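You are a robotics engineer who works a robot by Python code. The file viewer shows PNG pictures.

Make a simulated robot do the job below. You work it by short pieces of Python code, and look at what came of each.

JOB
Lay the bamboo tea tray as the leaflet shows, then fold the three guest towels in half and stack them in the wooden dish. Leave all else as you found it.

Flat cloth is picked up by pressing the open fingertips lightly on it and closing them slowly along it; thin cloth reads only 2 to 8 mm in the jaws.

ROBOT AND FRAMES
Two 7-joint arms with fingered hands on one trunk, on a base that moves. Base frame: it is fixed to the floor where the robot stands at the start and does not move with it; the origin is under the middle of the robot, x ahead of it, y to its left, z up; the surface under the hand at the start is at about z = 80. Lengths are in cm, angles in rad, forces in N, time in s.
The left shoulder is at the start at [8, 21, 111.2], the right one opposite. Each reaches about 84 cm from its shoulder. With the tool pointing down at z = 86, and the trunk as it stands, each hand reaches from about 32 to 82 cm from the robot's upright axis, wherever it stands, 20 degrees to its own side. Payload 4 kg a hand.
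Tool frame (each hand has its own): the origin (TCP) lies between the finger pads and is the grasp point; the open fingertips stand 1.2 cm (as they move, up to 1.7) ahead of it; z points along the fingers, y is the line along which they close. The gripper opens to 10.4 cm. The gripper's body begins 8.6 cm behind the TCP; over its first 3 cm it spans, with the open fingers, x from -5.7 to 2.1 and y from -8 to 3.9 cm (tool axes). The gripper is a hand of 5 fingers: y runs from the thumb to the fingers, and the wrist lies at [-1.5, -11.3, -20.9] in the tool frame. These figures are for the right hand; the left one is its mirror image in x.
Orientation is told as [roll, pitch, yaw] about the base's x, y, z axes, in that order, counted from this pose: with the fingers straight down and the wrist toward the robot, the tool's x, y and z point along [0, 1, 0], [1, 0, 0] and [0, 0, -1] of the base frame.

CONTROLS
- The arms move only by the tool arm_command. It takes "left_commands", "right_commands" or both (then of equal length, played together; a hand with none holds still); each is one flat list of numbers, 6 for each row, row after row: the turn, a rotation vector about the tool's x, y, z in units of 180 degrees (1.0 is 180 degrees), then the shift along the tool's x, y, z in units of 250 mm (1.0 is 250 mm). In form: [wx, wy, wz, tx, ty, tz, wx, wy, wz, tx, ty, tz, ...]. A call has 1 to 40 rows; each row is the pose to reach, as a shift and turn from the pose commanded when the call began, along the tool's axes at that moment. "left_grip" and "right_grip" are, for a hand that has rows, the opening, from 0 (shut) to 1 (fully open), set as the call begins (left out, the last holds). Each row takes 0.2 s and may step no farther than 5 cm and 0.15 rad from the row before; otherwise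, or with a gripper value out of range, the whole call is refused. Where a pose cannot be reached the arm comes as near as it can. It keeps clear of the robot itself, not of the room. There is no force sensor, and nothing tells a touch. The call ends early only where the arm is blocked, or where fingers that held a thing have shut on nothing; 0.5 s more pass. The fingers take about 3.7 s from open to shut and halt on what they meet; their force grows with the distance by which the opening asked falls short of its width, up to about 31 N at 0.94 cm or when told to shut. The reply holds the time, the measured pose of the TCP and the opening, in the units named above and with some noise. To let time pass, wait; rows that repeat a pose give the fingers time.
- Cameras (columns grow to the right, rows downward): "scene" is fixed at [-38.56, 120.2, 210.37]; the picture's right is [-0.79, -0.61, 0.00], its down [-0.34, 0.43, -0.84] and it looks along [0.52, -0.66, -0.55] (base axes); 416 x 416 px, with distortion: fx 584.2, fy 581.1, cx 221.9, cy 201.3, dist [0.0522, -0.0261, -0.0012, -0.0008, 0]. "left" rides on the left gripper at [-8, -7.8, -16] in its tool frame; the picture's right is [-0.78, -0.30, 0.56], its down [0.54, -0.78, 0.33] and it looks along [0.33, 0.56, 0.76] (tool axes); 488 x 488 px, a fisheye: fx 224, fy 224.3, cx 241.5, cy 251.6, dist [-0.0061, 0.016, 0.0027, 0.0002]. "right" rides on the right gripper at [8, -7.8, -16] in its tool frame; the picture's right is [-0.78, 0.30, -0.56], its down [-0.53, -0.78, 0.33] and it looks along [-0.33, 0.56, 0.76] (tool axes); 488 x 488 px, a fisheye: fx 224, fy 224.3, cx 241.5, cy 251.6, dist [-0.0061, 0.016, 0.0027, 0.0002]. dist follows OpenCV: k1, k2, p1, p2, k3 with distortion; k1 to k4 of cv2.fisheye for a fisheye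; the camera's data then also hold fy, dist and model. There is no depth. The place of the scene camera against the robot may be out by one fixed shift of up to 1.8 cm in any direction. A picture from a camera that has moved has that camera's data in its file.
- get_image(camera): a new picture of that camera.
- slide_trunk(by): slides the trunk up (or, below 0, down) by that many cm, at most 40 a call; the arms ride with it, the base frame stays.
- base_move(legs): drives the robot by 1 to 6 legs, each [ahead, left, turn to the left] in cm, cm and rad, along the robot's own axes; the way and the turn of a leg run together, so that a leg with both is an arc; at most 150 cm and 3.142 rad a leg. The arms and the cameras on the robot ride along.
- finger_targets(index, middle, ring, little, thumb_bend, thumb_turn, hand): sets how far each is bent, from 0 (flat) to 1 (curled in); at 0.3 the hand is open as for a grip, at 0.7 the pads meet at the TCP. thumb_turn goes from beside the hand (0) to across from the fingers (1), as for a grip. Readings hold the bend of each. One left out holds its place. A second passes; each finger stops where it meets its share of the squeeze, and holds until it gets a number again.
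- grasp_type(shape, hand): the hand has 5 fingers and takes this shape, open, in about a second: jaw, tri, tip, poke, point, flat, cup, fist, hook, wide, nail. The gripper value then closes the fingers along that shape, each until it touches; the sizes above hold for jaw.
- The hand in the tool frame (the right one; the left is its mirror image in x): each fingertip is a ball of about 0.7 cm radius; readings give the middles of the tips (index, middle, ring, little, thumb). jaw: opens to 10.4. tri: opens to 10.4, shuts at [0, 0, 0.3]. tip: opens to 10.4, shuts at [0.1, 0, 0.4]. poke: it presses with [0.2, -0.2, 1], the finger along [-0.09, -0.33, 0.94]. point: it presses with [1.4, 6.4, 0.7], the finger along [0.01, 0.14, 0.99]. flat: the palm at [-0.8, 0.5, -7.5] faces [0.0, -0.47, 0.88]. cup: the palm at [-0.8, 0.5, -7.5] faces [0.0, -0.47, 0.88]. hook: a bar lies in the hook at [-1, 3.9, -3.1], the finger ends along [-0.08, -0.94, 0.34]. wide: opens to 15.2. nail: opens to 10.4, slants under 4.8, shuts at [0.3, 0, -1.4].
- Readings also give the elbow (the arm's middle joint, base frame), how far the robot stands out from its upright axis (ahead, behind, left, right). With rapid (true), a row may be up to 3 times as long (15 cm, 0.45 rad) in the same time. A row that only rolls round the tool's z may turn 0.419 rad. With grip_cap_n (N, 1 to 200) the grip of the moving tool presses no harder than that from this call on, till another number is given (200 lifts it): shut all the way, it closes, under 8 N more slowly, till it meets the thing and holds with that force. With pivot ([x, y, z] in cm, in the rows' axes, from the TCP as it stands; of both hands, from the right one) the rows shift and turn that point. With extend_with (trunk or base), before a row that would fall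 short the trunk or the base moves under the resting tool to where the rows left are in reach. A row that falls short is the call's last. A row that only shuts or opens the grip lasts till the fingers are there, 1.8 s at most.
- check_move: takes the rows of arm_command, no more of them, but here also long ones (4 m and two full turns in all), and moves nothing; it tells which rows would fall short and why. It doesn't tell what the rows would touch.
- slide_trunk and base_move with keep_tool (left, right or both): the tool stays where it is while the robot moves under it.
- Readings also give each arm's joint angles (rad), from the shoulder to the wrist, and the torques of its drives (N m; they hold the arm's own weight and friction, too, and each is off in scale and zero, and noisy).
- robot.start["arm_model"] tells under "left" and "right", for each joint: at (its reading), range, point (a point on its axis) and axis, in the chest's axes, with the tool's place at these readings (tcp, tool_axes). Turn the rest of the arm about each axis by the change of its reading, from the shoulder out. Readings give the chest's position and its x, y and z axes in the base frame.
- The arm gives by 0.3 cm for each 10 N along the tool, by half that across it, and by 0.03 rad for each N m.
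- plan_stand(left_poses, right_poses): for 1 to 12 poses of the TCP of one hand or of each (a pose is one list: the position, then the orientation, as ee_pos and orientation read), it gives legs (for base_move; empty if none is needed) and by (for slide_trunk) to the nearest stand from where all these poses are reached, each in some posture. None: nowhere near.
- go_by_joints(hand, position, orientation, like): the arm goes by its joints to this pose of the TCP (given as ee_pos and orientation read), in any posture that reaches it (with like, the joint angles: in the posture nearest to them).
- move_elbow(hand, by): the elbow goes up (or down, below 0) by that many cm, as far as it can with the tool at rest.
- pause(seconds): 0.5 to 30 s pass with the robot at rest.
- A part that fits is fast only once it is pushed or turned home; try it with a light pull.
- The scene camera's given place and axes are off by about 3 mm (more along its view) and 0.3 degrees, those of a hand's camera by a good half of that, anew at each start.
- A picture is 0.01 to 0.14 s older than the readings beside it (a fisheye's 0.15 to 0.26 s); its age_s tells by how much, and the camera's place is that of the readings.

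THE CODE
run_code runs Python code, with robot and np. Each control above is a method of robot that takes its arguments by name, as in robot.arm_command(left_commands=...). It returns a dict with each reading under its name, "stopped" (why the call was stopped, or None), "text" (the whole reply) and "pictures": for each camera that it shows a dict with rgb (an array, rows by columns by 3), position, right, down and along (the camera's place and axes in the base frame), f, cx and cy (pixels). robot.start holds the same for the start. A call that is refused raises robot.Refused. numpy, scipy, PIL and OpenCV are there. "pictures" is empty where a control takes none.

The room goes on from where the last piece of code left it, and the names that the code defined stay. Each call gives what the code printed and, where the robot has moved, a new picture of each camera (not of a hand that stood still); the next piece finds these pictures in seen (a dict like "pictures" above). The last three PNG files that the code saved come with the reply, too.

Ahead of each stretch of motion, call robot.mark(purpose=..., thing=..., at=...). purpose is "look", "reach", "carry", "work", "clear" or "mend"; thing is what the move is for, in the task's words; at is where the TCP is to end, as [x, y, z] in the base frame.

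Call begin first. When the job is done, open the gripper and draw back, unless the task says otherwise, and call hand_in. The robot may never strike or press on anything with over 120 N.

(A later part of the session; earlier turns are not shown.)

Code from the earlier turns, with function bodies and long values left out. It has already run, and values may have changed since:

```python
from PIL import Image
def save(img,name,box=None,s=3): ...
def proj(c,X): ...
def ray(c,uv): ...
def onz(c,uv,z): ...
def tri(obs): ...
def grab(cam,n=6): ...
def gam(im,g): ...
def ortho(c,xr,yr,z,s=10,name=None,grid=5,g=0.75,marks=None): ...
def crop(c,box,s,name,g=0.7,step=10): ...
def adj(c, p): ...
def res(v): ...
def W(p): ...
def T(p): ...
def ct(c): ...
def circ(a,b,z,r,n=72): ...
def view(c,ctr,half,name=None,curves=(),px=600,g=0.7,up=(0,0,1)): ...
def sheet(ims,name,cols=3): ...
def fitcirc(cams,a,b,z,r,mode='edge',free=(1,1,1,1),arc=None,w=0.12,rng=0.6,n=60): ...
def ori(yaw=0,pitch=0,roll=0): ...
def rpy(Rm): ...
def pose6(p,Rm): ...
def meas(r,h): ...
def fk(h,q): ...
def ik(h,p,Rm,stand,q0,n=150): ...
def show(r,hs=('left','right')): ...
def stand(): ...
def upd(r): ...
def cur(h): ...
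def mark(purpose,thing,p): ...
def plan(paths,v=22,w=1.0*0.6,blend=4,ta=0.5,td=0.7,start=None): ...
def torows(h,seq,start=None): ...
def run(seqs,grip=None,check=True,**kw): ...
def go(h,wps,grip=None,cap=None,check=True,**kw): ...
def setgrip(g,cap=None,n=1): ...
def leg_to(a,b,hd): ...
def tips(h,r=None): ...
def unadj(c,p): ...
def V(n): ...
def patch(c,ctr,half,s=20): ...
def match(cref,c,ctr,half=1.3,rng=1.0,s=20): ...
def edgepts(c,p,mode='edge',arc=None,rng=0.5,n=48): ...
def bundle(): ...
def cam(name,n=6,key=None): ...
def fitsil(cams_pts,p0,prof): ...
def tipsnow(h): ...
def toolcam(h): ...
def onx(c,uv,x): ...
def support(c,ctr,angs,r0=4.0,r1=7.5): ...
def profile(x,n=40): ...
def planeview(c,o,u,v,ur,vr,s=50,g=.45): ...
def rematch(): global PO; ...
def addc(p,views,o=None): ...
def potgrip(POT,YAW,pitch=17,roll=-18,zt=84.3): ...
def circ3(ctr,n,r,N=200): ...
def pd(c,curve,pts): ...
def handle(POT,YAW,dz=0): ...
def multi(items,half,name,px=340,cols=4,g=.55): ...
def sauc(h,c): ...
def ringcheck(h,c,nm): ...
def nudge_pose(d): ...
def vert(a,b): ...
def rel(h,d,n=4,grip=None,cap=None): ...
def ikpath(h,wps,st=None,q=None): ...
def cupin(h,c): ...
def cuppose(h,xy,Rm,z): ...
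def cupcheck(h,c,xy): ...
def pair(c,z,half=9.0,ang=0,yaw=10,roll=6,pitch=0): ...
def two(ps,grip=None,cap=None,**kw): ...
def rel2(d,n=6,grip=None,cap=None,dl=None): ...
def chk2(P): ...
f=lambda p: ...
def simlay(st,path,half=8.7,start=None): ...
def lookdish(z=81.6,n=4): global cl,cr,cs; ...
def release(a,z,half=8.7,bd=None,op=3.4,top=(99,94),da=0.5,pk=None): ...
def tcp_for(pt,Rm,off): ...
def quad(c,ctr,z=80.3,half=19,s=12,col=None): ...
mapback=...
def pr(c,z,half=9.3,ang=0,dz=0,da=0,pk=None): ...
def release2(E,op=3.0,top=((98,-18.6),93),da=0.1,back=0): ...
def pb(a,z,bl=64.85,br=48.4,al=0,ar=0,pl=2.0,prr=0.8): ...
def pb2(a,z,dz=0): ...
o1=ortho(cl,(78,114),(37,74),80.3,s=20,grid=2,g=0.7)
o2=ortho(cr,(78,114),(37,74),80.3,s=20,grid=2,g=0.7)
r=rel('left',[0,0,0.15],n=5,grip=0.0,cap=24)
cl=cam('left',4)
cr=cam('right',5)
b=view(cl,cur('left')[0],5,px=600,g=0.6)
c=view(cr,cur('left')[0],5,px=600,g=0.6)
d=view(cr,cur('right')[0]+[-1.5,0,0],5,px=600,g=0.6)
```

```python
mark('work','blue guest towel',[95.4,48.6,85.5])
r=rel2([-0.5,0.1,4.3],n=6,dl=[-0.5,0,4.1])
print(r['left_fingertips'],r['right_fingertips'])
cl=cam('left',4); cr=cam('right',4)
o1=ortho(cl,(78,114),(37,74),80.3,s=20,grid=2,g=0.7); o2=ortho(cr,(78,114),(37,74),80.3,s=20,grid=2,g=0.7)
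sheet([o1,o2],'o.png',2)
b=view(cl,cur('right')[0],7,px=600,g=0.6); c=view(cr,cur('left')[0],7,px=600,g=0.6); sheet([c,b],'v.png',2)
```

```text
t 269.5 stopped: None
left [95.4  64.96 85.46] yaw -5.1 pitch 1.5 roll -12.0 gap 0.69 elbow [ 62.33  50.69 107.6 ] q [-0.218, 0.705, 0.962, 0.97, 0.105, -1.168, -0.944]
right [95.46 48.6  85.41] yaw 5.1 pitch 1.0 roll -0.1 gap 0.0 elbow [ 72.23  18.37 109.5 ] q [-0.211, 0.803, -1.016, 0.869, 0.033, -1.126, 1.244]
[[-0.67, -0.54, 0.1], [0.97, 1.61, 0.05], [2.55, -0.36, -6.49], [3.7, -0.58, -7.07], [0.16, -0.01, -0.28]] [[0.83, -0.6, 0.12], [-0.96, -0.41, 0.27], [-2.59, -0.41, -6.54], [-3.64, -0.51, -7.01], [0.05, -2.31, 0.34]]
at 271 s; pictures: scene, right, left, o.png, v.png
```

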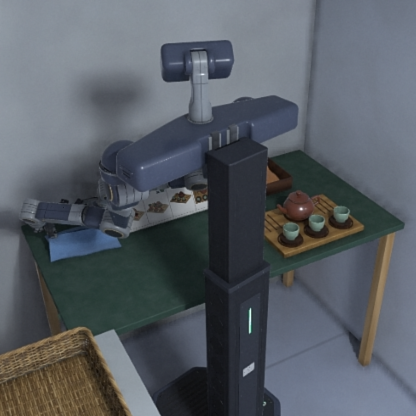

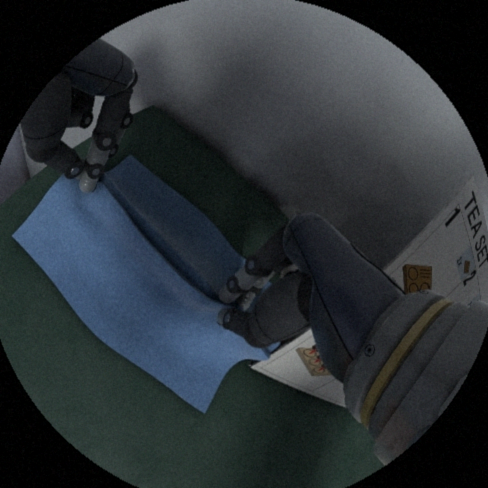

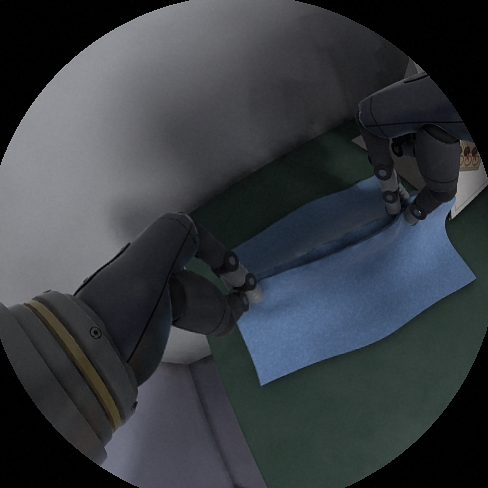

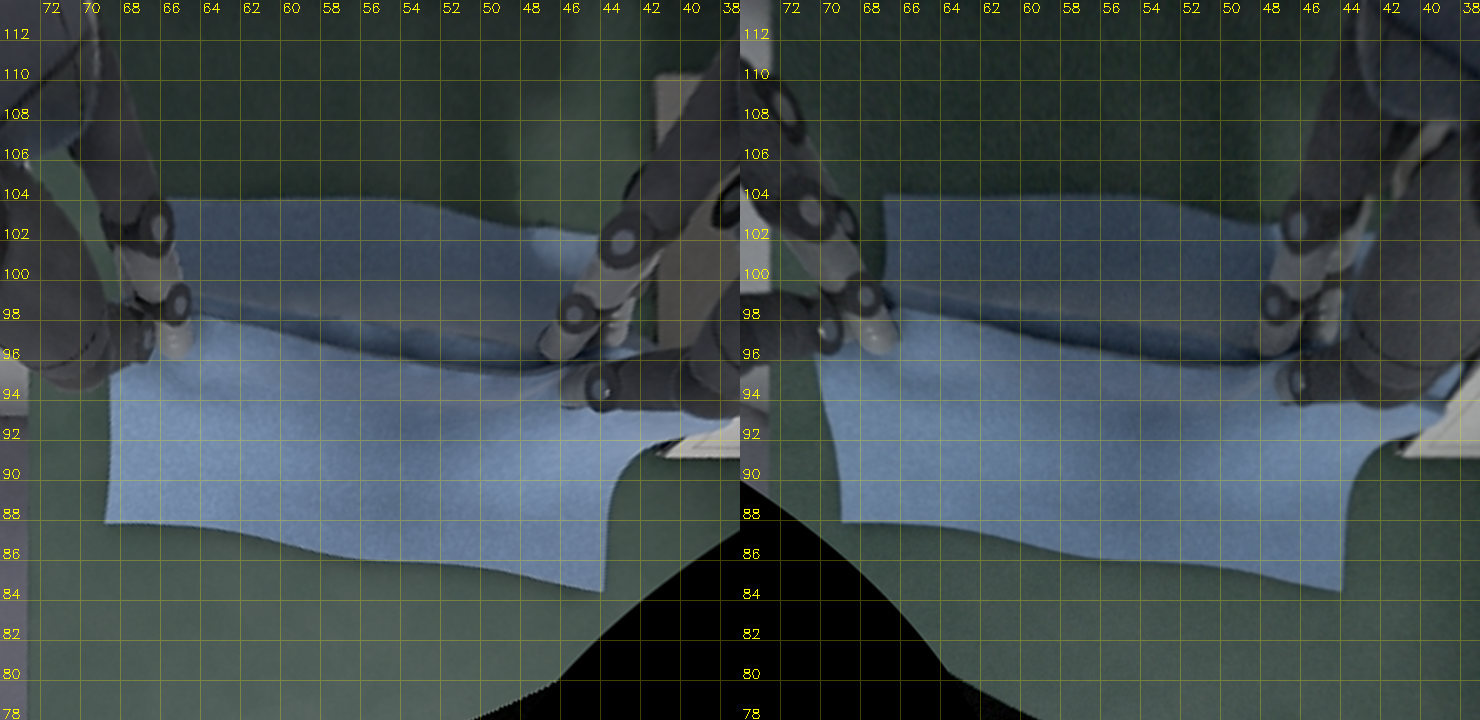

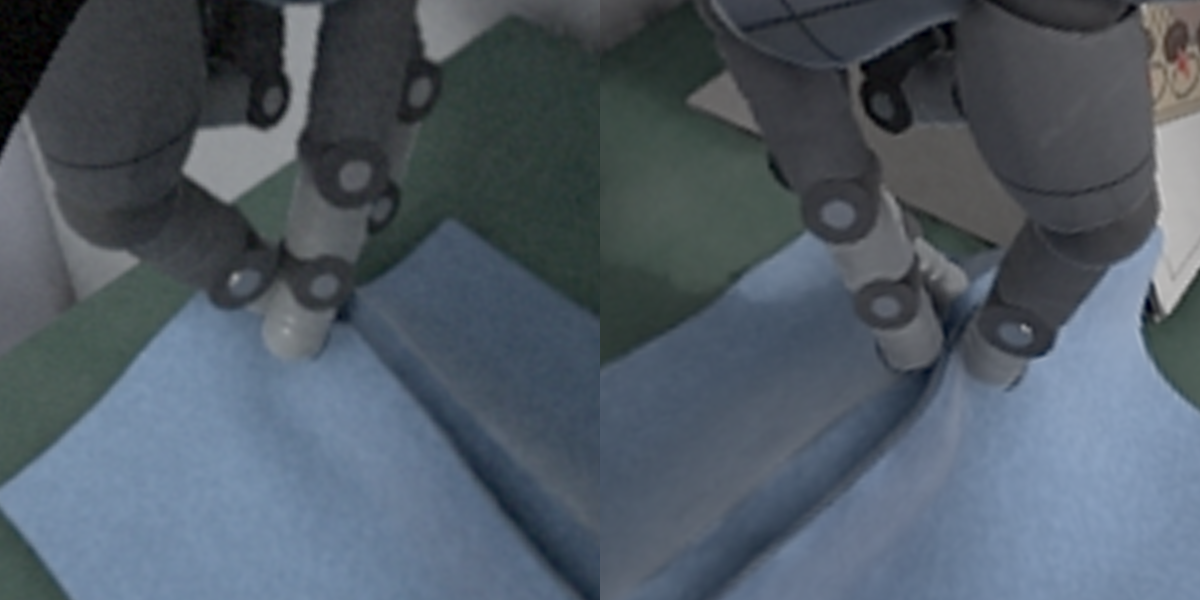

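```python
def pq(a,bl,z,dz=0,da=0,sp=16.35,ol=(-9,1,-7),orr=(9,1,5)):
    return {'left':(np.array([a,bl,z]),ori(*ol)),'right':(np.array([a+da,bl-sp,z+dz]),ori(*orr))}
tgt=(39.4,-14.5,0); s0=stand()
C3=mapback(pq(82,-1.5,99),tgt,s0); print(C3['left'][0],C3['right'][0])
W1=pq(93.5,65.3,92,ol=(-5,1.3,-12),orr=(5,1,0)); W2=pq(85,64,98.5,da=1.0,ol=(-3,1,-10),orr=(10,1,2))
mark('work','blue guest towel',C3['right'][0])
r=two([W1,W2,C3],v=[9,15,18],blend=4)
print(r['left_fingertips'],r['right_fingertips'])
ctr=(cur('left')[0]+cur('right')[0])/2-[0,1,6]
cs=cam('scene',8); cl=cam('left',3); cr=cam('right',3)
a=view(cs,ctr,17,px=600); b=view(cl,ctr,16,px=600); c=view(cr,ctr,16,px=600)
sheet([a,b,c],'v.png',3); VA,VB,VC=a[1],b[1],c[1]
```

```text
[79.58 52.02 99.  ] [82.95 36.02 99.  ]
t 275.9 stopped: None
left [79.56 51.96 98.93] yaw 3.0 pitch 1.2 roll -7.0 gap 0.69 elbow [ 44.07  49.36 101.2 ] q [-1.105, 0.122, 1.07, 2.096, 0.086, -1.503, -0.091]
right [82.93 35.88 99.01] yaw 21.0 pitch 1.0 roll 5.3 gap 0.0 elbow [ 62.65   5.21 103.5 ] q [0.593, 0.422, -1.29, 1.998, 0.089, -1.508, 0.693]
[[-0.67, -0.54, 0.1], [0.97, 1.61, 0.05], [2.55, -0.36, -6.49], [3.7, -0.58, -7.07], [0.33, 0.08, -0.22]] [[0.78, -0.54, 0.15], [-0.9, -0.5, 0.18], [-2.59, -0.41, -6.54], [-3.64, -0.51, -7.01], [0.14, -2.35, 0.3]]
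at 277 s; pictures: scene, right, left, v.png
```

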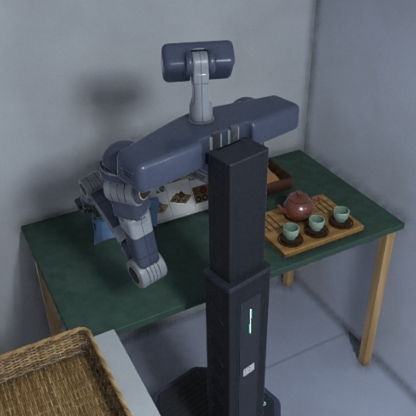

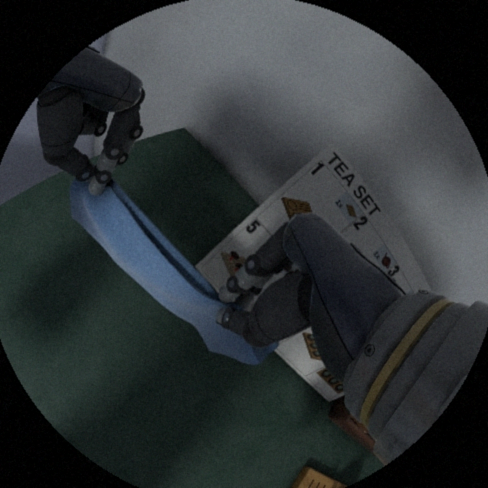

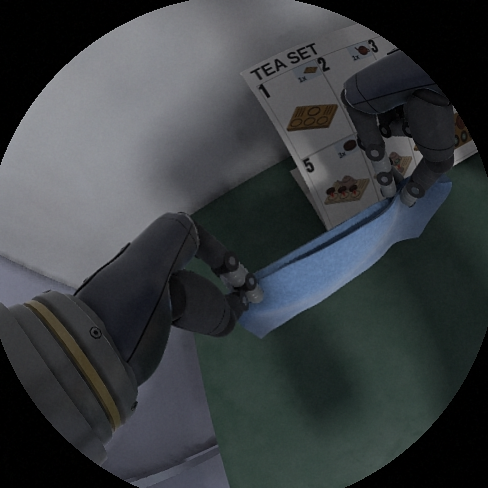

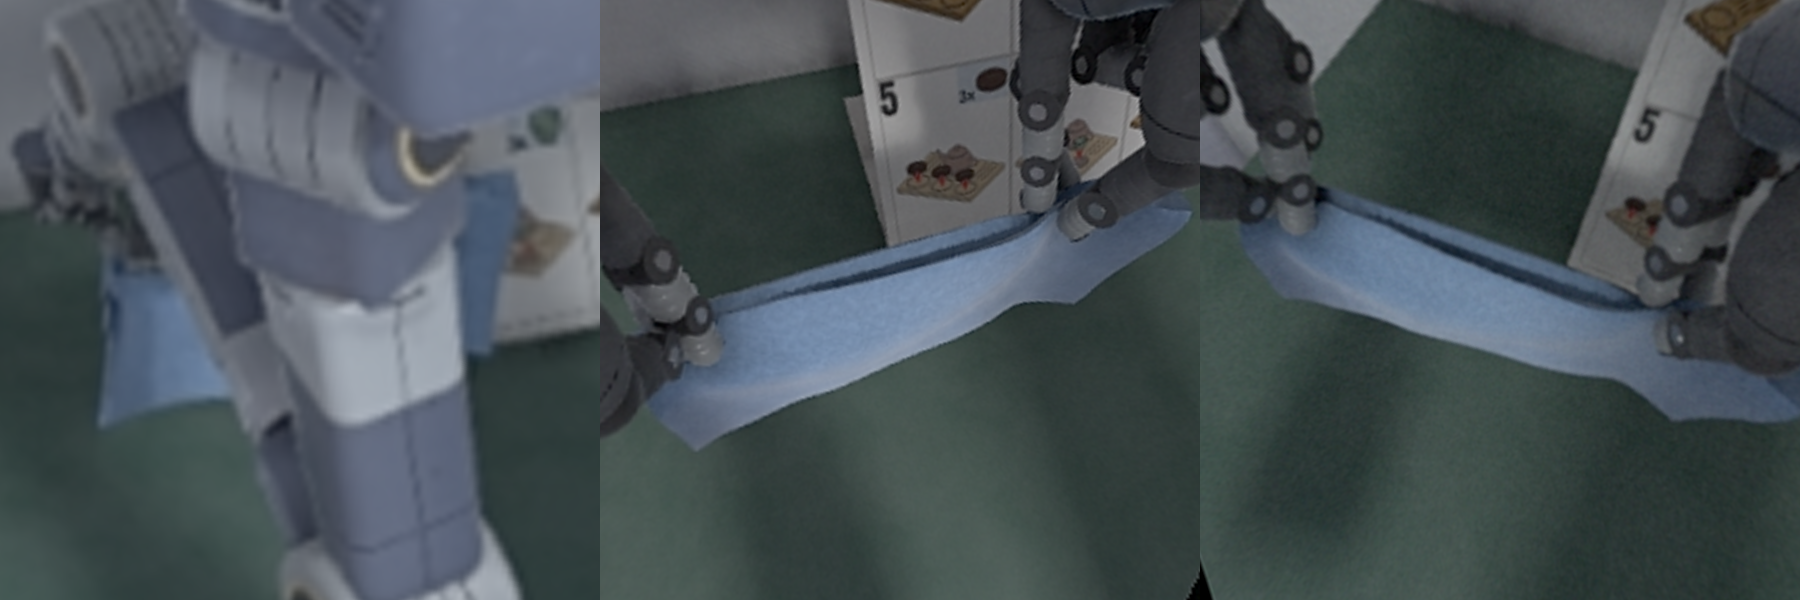

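```python
nl=tri([(VB,(97,450)),(VC,(85,298))]); nr=tri([(VB,(476,303)),(VC,(472,419))]); print(nl,nr)
Lp,Rp=cur('left')[0],cur('right')[0]; e=(Lp-Rp); e[2]=0; e/=np.linalg.norm(e); f_=np.array([e[1],-e[0],0])
for n_,p in (('NL',nl[0]),('NR',nr[0])): d=p-Lp; print(n_,'fwd',d@f_,'left',d@e,'z',d[2])
cs=cam('scene',16)
a=view(cs,nl[0]+[0,0,4],7,px=600); b=view(cs,nr[0]+[0,0,4],7,px=600)
print(proj(a[1],np.array([nl[0],nl[0]-[0,0,1]])),proj(b[1],np.array([nr[0],nr[0]-[0,0,1]])))
sheet([a,b],'v.png',2)
```

```text
(array([76.99, 55.12, 90.23]), [0.06, 0.06]) (array([80.24, 31.42, 88.07]), [0.11, 0.11])
NL fwd -1.862354352080859 left 3.6276508798909544 z -8.703183977483917
NR fwd -3.547445622418648 left -20.23653675178713 z -10.857605326155124
[[300.   438.01]
 [300.   472.02]] [[300.   440.06]
 [300.   474.61]]
at 277 s; pictures: v.png
```

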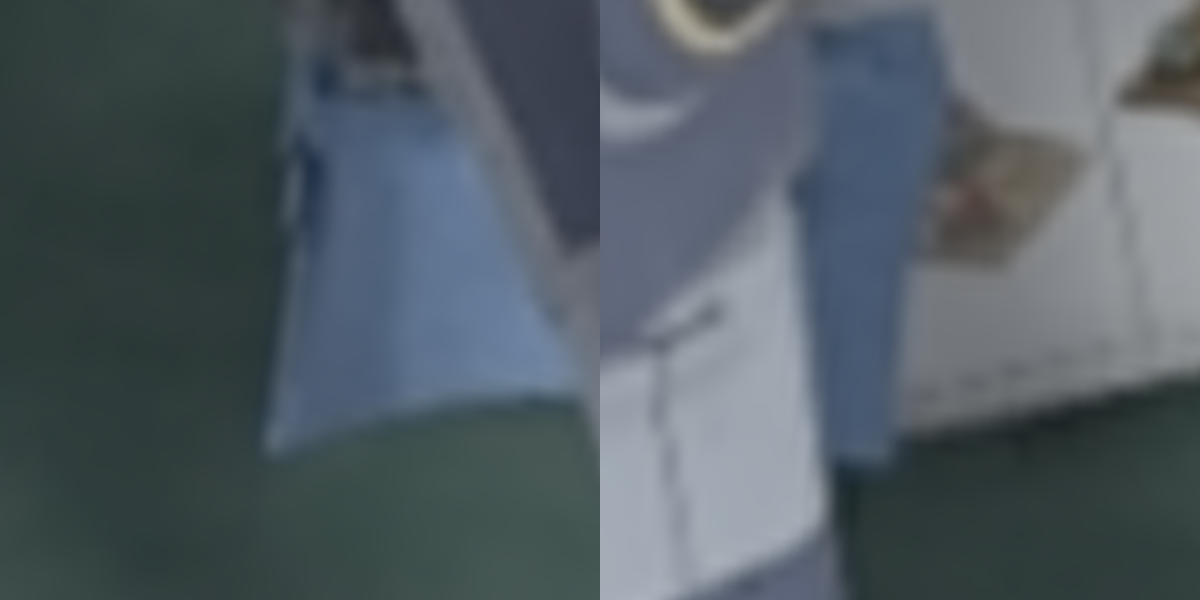

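```python
mark('carry','blue guest towel',[82,-17.9,99])
r=upd(robot.base_move(legs=[leg_to(39.4,-14.5,0)])); show(r); print(stand(), r['stopped'])
print(r['left_fingertips'],r['right_fingertips'])
lookdish(82.3,4)
```

```text
t 279.7 stopped: None
left [81.99 -1.75 98.89] yaw -9.1 pitch 1.1 roll -6.9 gap 0.69 elbow [ 46.79   2.84 101.2 ] q [-1.103, 0.126, 1.07, 2.094, 0.08, -1.506, -0.094]
right [ 81.9  -18.16  99.03] yaw 8.8 pitch 1.0 roll 5.2 gap 0.0 elbow [ 55.67 -44.07 103.6 ] q [0.59, 0.424, -1.288, 1.998, 0.091, -1.508, 0.695]
(np.float64(39.138514829144505), np.float64(-14.806456597337357), np.float64(-0.0766780413375852), 131.12) None
[[-0.67, -0.54, 0.1], [1.0, 1.52, 0.17], [2.55, -0.36, -6.49], [3.7, -0.58, -7.07], [0.2, -0.01, -0.34]] [[0.78, -0.54, 0.15], [-0.9, -0.5, 0.18], [-2.59, -0.41, -6.54], [-3.64, -0.51, -7.01], [0.09, -2.36, 0.28]]
at 280 s; pictures: scene, right, left, v.png, o.png
```

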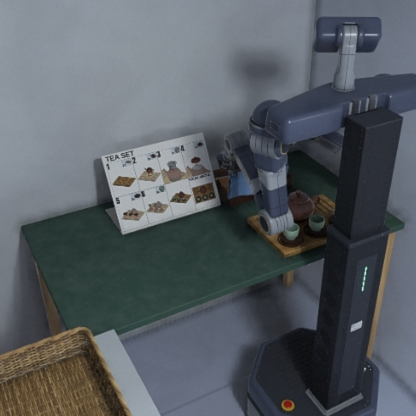

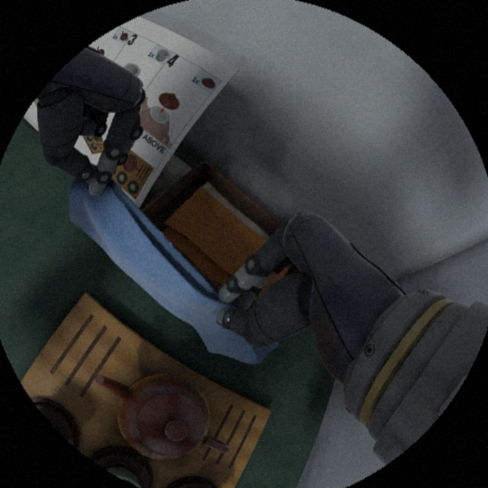

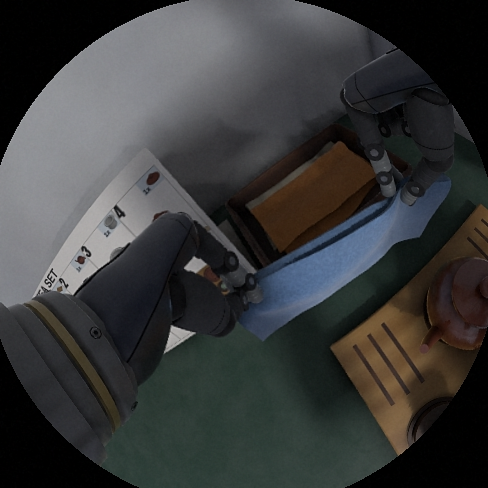

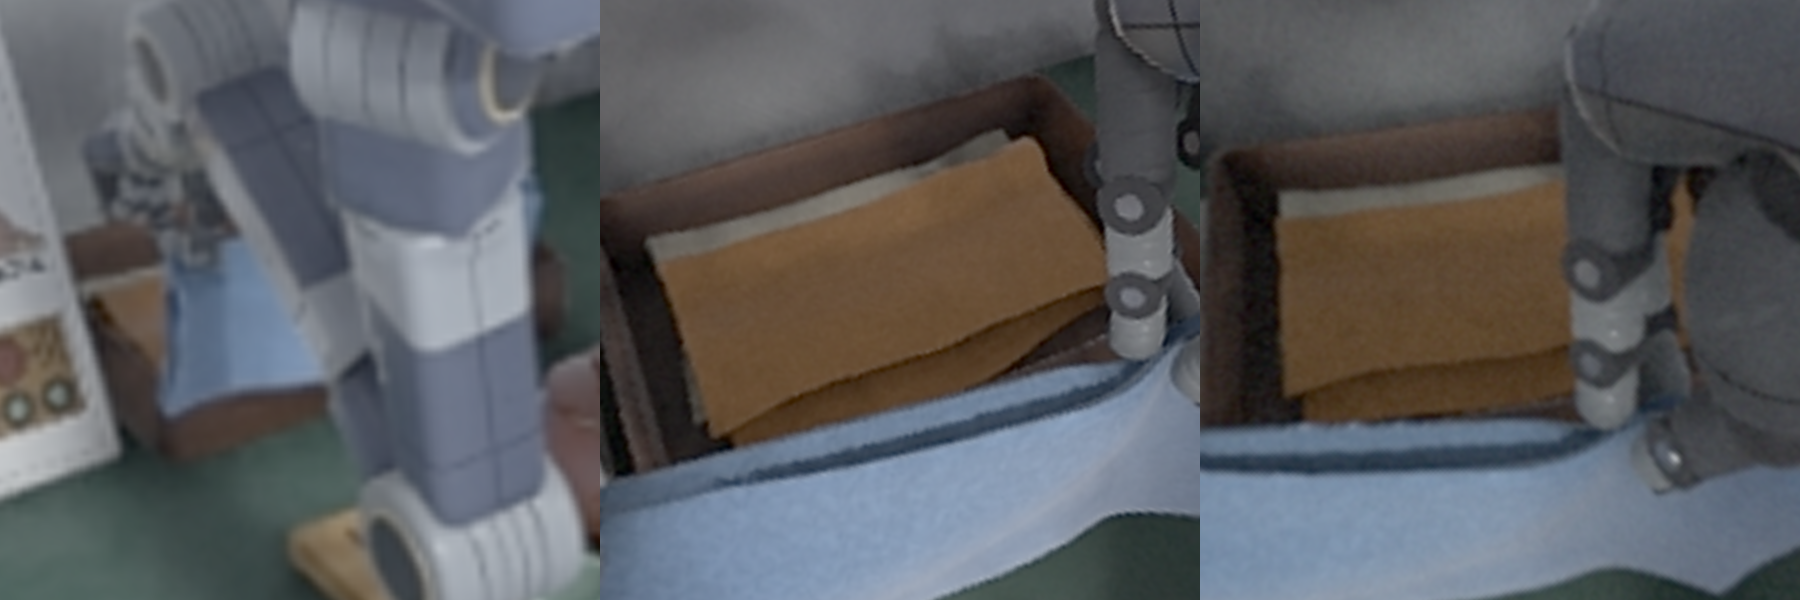

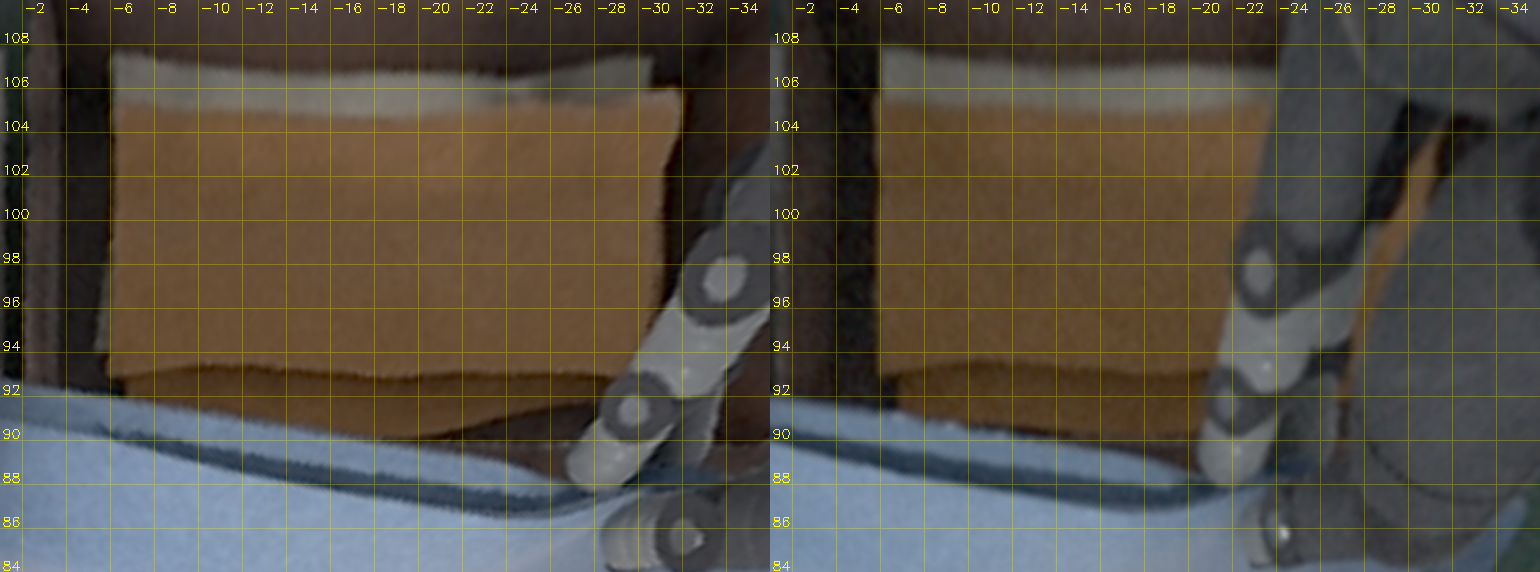

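```python
BL=-9.35
LAY=[pq(a,BL,z,dz=dz,da=da) for a,z,dz,da in [(82.5,92.3,0.8,1.5),(87.5,90.8,0.8,2.2),(93.2,89.5,0.6,2.6),(97.2,88.6,0.4,3.0),(99.7,86.3,0.1,3.2)]]
mark('carry','blue guest towel',LAY[-1]['right'][0])
r=two(LAY,v=[13,13,12,9,6],blend=3)
print(r['left_fingertips'],r['right_fingertips'])
lookdish(82.6)
```

```text
t 285.0 stopped: None
left [99.65 -9.62 86.36] yaw -9.2 pitch 1.2 roll -6.8 gap 0.69 elbow [ 58.38  -6.11 106.1 ] q [-0.726, 0.625, 0.899, 1.112, -0.195, -0.911, -0.269]
right [102.89 -25.78  86.45] yaw 8.9 pitch 1.1 roll 5.0 gap 0.0 elbow [ 65.06 -45.15 109.1 ] q [0.379, 0.777, -1.084, 0.99, 0.51, -0.794, 0.401]
[[-0.67, -0.54, 0.1], [1.0, 1.52, 0.17], [2.55, -0.36, -6.49], [3.7, -0.58, -7.07], [0.2, -0.01, -0.34]] [[0.78, -0.54, 0.15], [-0.9, -0.5, 0.18], [-2.59, -0.41, -6.54], [-3.64, -0.51, -7.01], [0.09, -2.36, 0.28]]
at 285 s; pictures: scene, right, left, v.png, o.png
```

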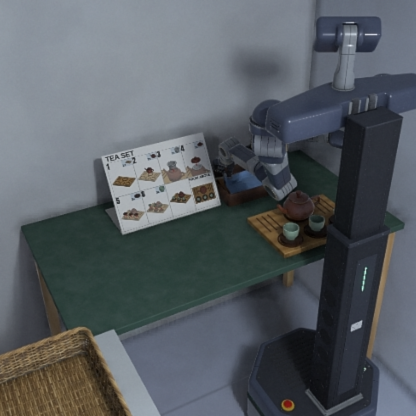

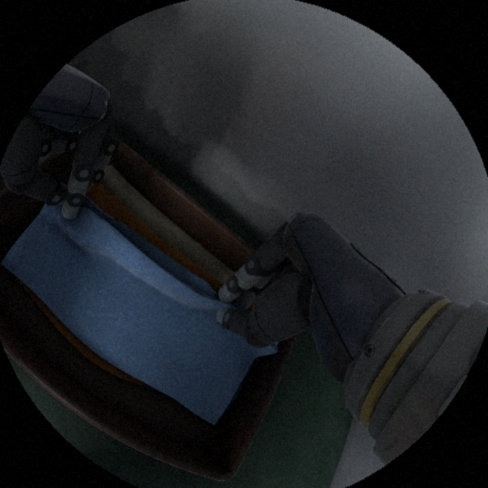

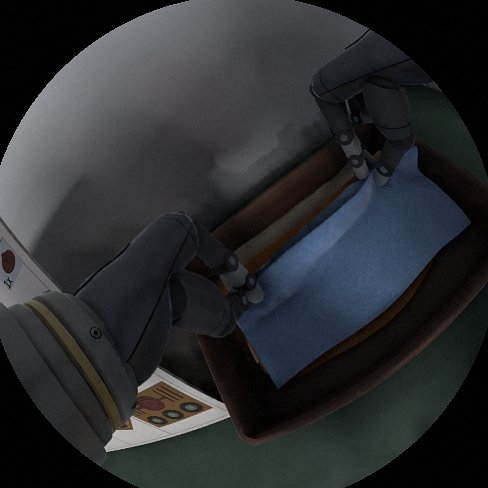

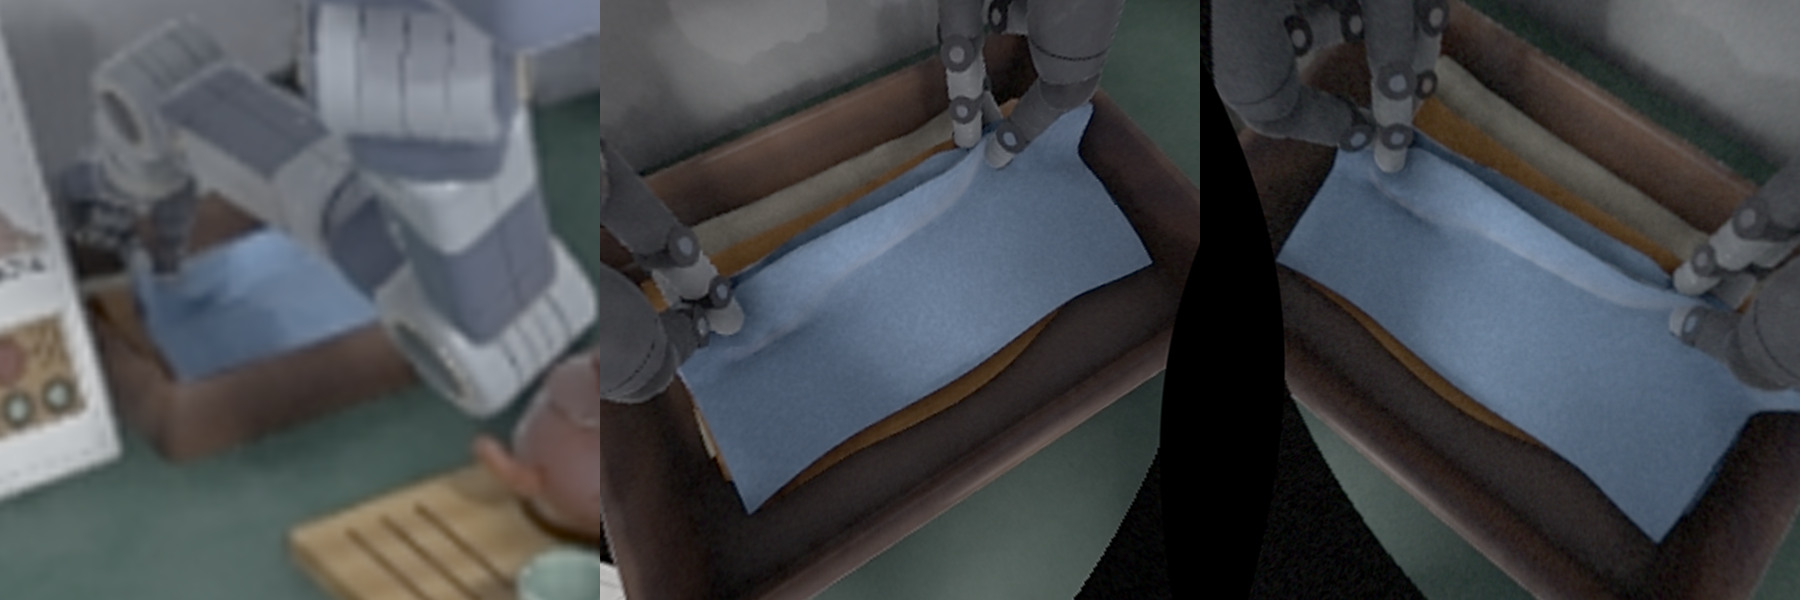

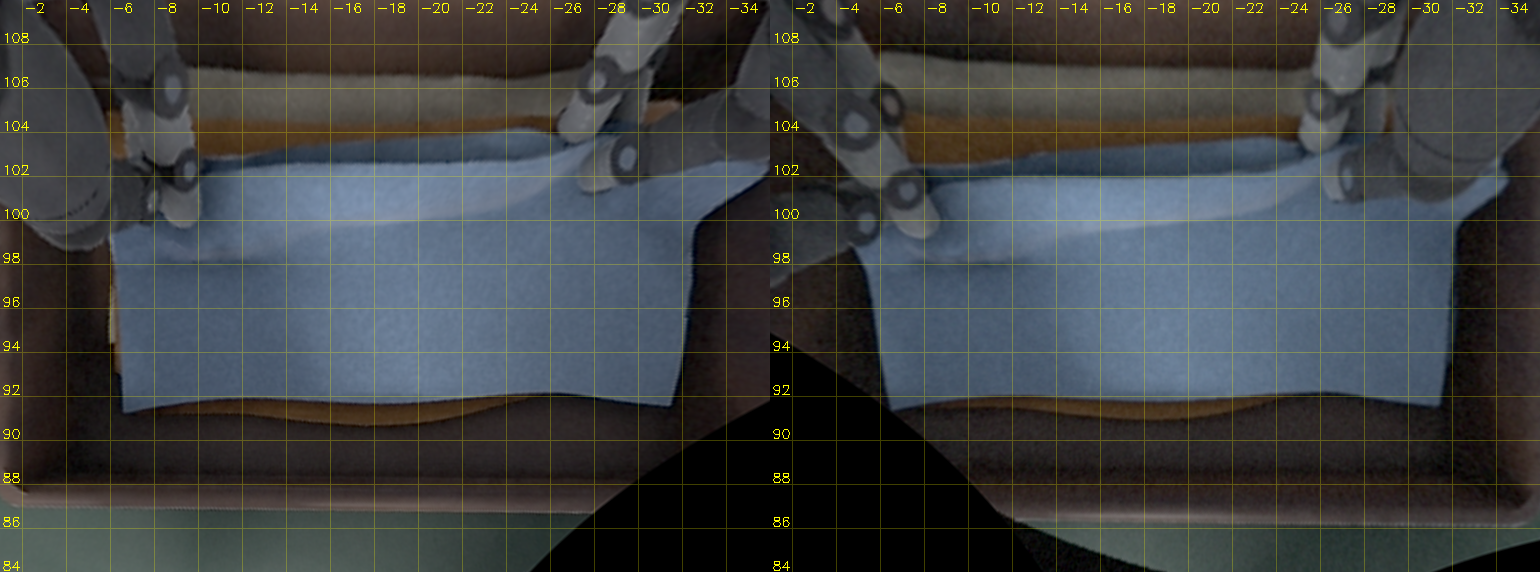

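```python
E=pq(100.3,-9.2,86.2,dz=0.2,da=3.0)
up=lambda d:{h:(E[h][0]+d,E[h][1]) for h in E}
mark('carry','blue guest towel',E['right'][0])
r=two([E],v=4,ta=0.3,td=0.4)
T_=pr([96.5,-18.8],96.5,half=9.3)
mark('clear','blue guest towel',T_['right'][0])
seq=plan({h:[w[h] for w in [up(np.array([0.3,-0.1,0.9])),up(np.array([0,-0.3,5])),T_]] for h in E},v=[1.3,8,14],blend=1.5,ta=0.6)
seq={h:[cur(h)]*2+seq[h] for h in seq}
r=run(seq,{'left':4/10.4,'right':4/10.4}); show(r)
lookdish(82.8,6)
```

```text
t 286.0 stopped: None
left [100.37  -9.19  86.13] yaw -9.1 pitch 0.9 roll -7.2 gap 0.69 elbow [ 59.19  -5.97 106.5 ] q [-0.689, 0.646, 0.895, 1.072, -0.188, -0.902, -0.291]
right [103.3  -25.55  86.35] yaw 8.9 pitch 1.1 roll 5.1 gap 0.0 elbow [ 65.48 -44.86 109.3 ] q [0.36, 0.787, -1.079, 0.963, 0.517, -0.784, 0.401]
t 290.1 stopped: None
left [96.49 -9.59 96.55] yaw -6.1 pitch 1.0 roll -5.0 gap 4.03 elbow [ 56.97  -7.91 106.5 ] q [-0.866, 0.649, 0.887, 1.473, -0.325, -1.234, -0.152]
right [ 96.49 -28.14  96.55] yaw 6.0 pitch 1.1 roll 5.0 gap 4.06 elbow [ 61.22 -48.87 108.1 ] q [0.637, 0.726, -1.129, 1.527, 0.442, -1.192, 0.497]
at 290 s; pictures: scene, right, left, v.png, o.png
```

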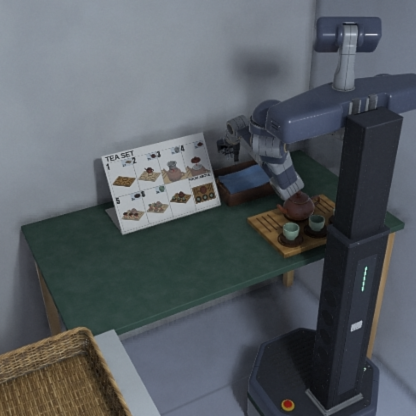

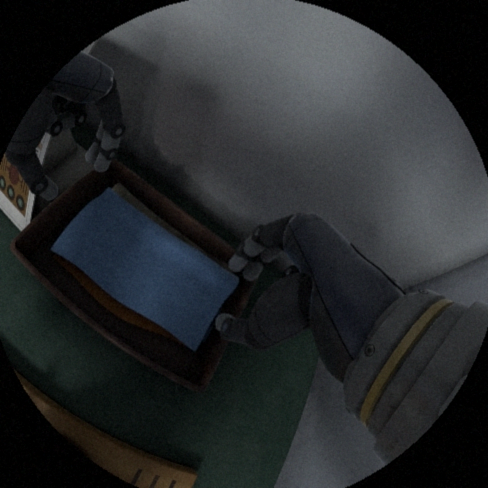

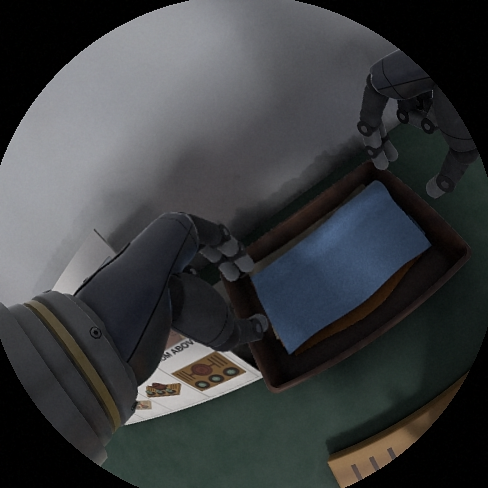

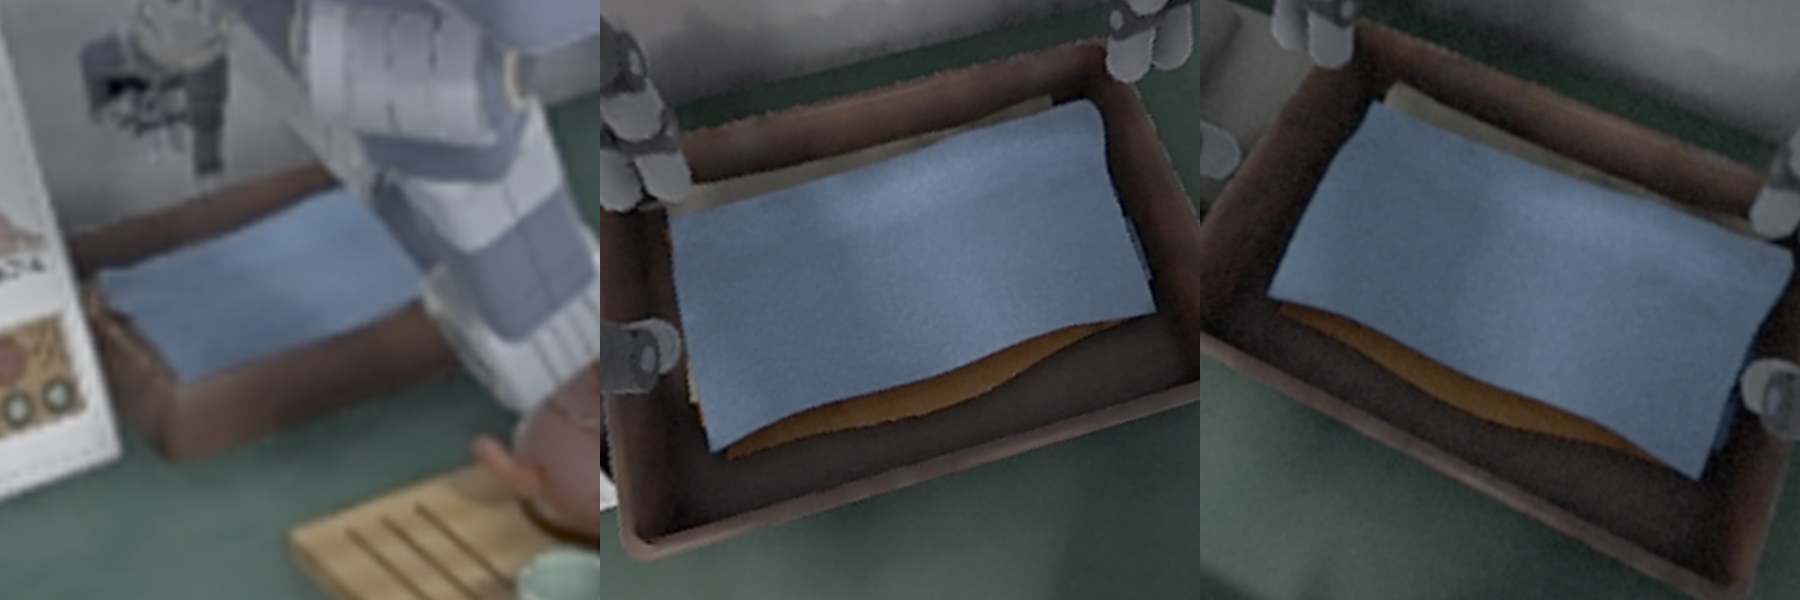

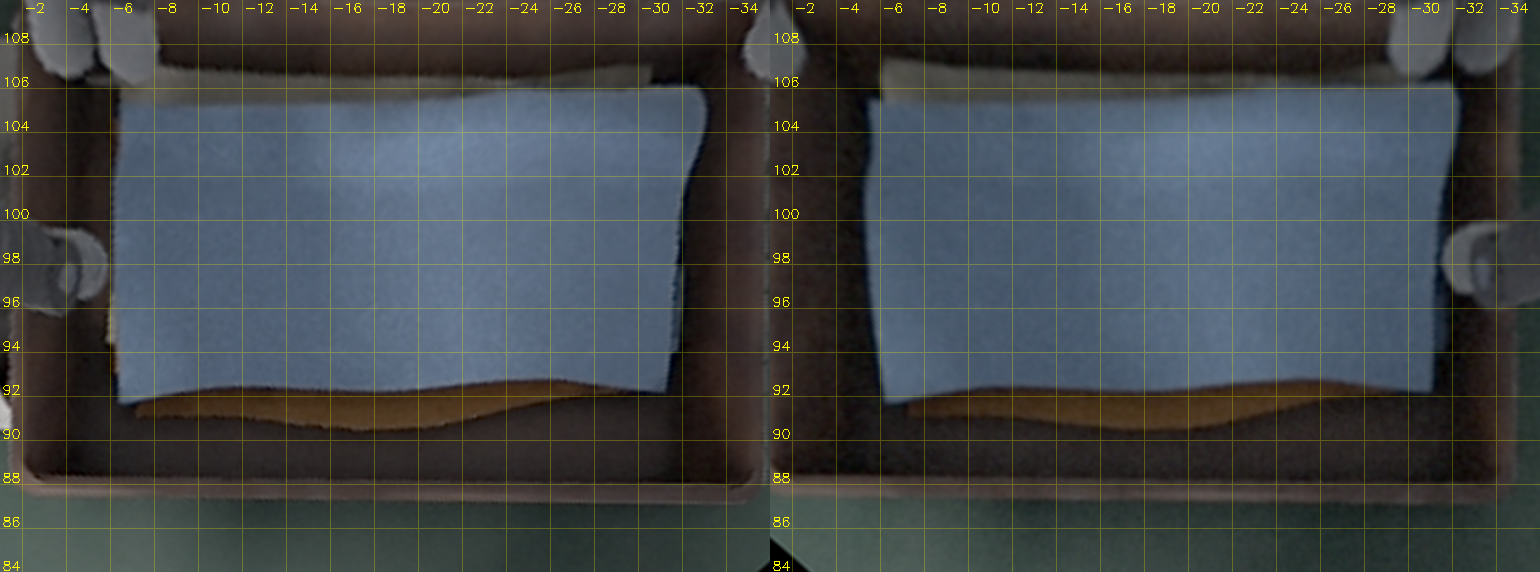

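```python
cs=cam('scene',16); cl=cam('left',10); cr=cam('right',10)
b=view(cl,(98,-18.5,83),16,px=800,g=0.55); c=view(cr,(98,-18.5,83),16,px=800,g=0.55); sheet([b,c],'v.png',2); VB,VC=b[1],c[1]
a=view(cs,(98,-8,84),9,px=700,g=0.6); d=view(cl,(97,-6.5,83),7.5,px=700,g=0.5); sheet([a,d],'w.png',2)
```

```text
at 290 s; pictures: v.png, w.png
```

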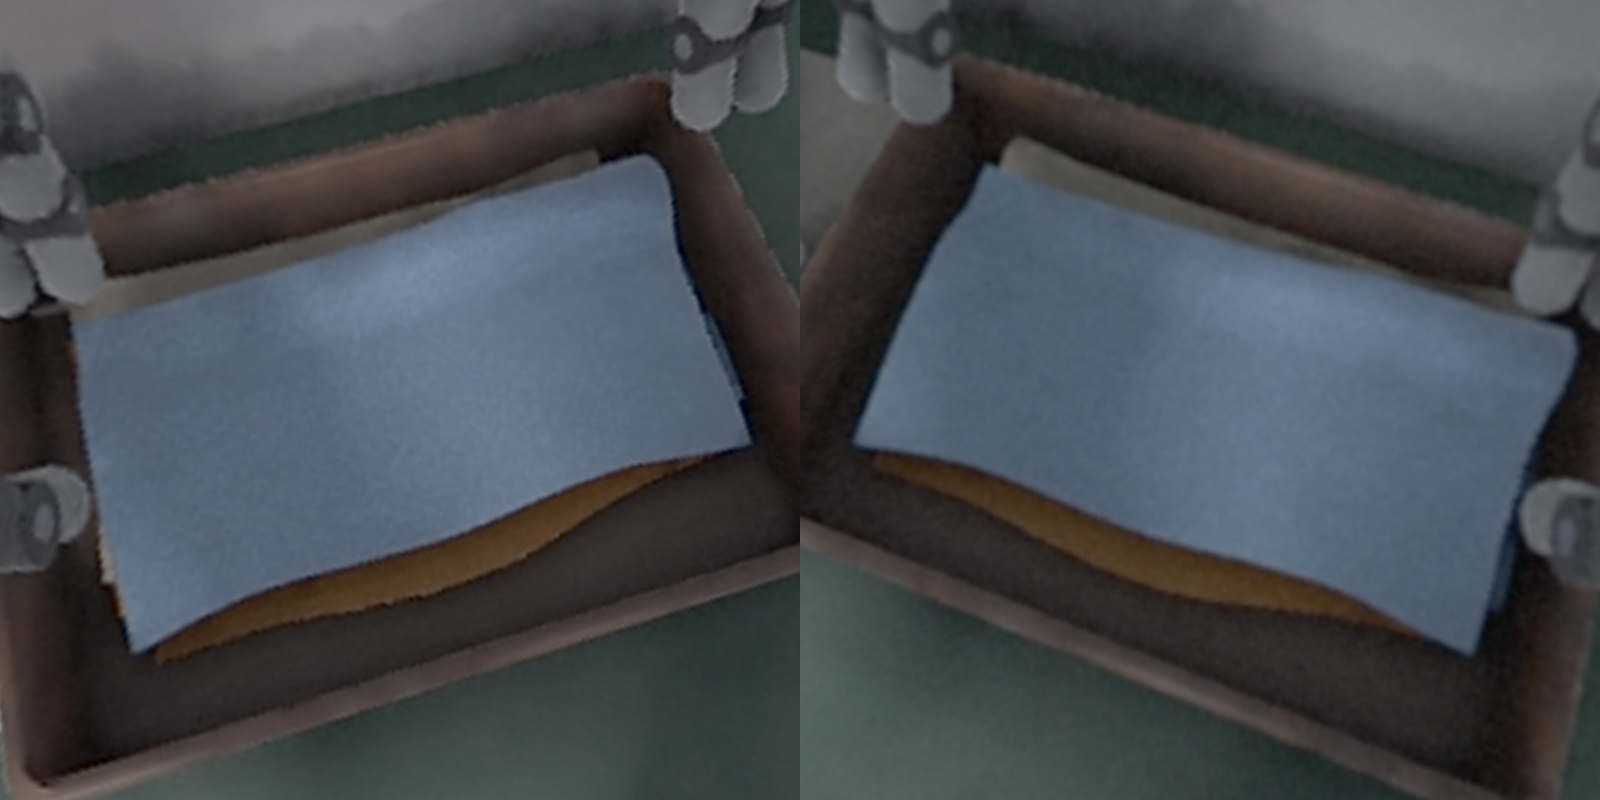

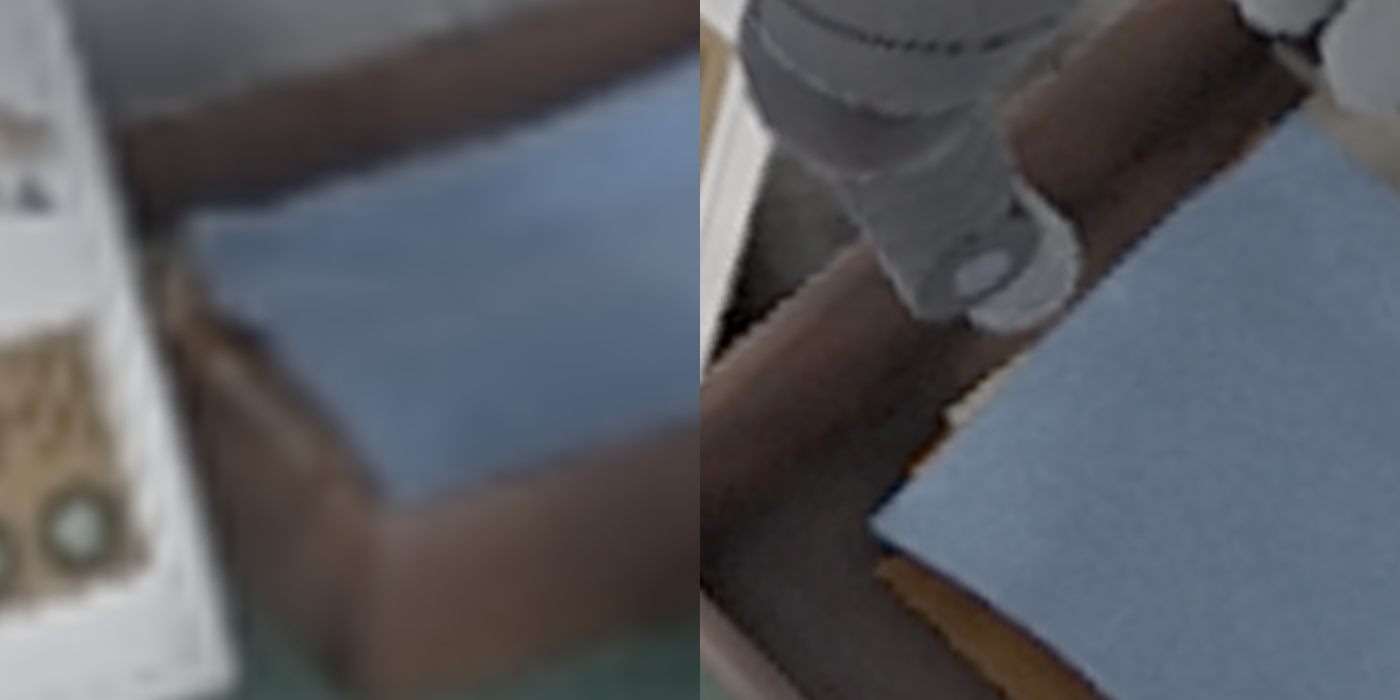

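```python
R_={}
for n,p,q in [('topL',(133,654),(53,442)),('topR',(751,443),(675,656)),('botR',(743,398),(703,610)),('foldL',(72,322),(185,165)),('foldR',(650,153),(772,328))]:
    R_[n]=tri([(VB,p),(VC,q)]); print(n,R_[n])
print(np.linalg.norm(R_['topL'][0]-R_['foldL'][0]),np.linalg.norm(R_['topR'][0]-R_['foldR'][0]),np.linalg.norm(R_['topR'][0]-R_['botR'][0]))
```

```text
topL (array([91.56, -6.67, 83.69]), [0.03, 0.03])
topR (array([ 92.18, -31.09,  83.04]), [0.01, 0.01])
botR (array([ 94.08, -31.74,  82.82]), [0.06, 0.06])
foldL (array([103.15,  -7.62,  86.66]), [0.04, 0.04])
foldR (array([103.86, -30.7 ,  86.62]), [0.12, 0.12])
11.998861888462807 12.230031112682918 2.0255040970871043
at 290 s; pictures: none, as the robot has not moved
```

```python
F_=pr([80,-16.5],106,half=13)
mark('clear','guest towels',F_['right'][0])
r=two([pr([89,-18.5],102,half=10.3),F_],grip=1.0,v=14,blend=4)
cs=cam('scene',10); cl=cam('left',6); cr=cam('right',6)
a=view(cs,(64,-21,85),22,px=600,g=0.7); b=view(cl,(64,-21,85),20,px=600,g=0.6); c=view(cr,(64,-21,85),20,px=600,g=0.6)
sheet([a,b,c],'v.png',3)
a=view(cs,(97,-18,84),22,px=600,g=0.7); b=view(cl,(97,-18,84),20,px=600,g=0.6); c=view(cr,(97,-18,84),20,px=600,g=0.6)
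sheet([a,b,c],'w.png',3)
s0_=robot.start['pictures']['scene']['rgb']
Image.fromarray(np.hstack([gam(s0_,.75),gam(cs['rgb'],.75)]).astype(np.uint8)).resize((1664,832),Image.LANCZOS).save('s.png')
```

```text
t 292.7 stopped: None
left [ 79.95  -3.52 106.03] yaw -5.5 pitch 1.1 roll -5.0 gap 9.83 elbow [ 50.44  -3.85 103.  ] q [-1.094, 0.393, 0.967, 2.248, -0.232, -1.782, -0.141]
right [ 80.09 -29.56 106.1 ] yaw 6.0 pitch 1.0 roll 5.0 gap 9.74 elbow [ 54.27 -49.91 105.5 ] q [0.963, 0.574, -1.234, 2.253, 0.424, -1.703, 0.545]
at 298 s; pictures: scene, right, left, v.png, w.png, s.png
```

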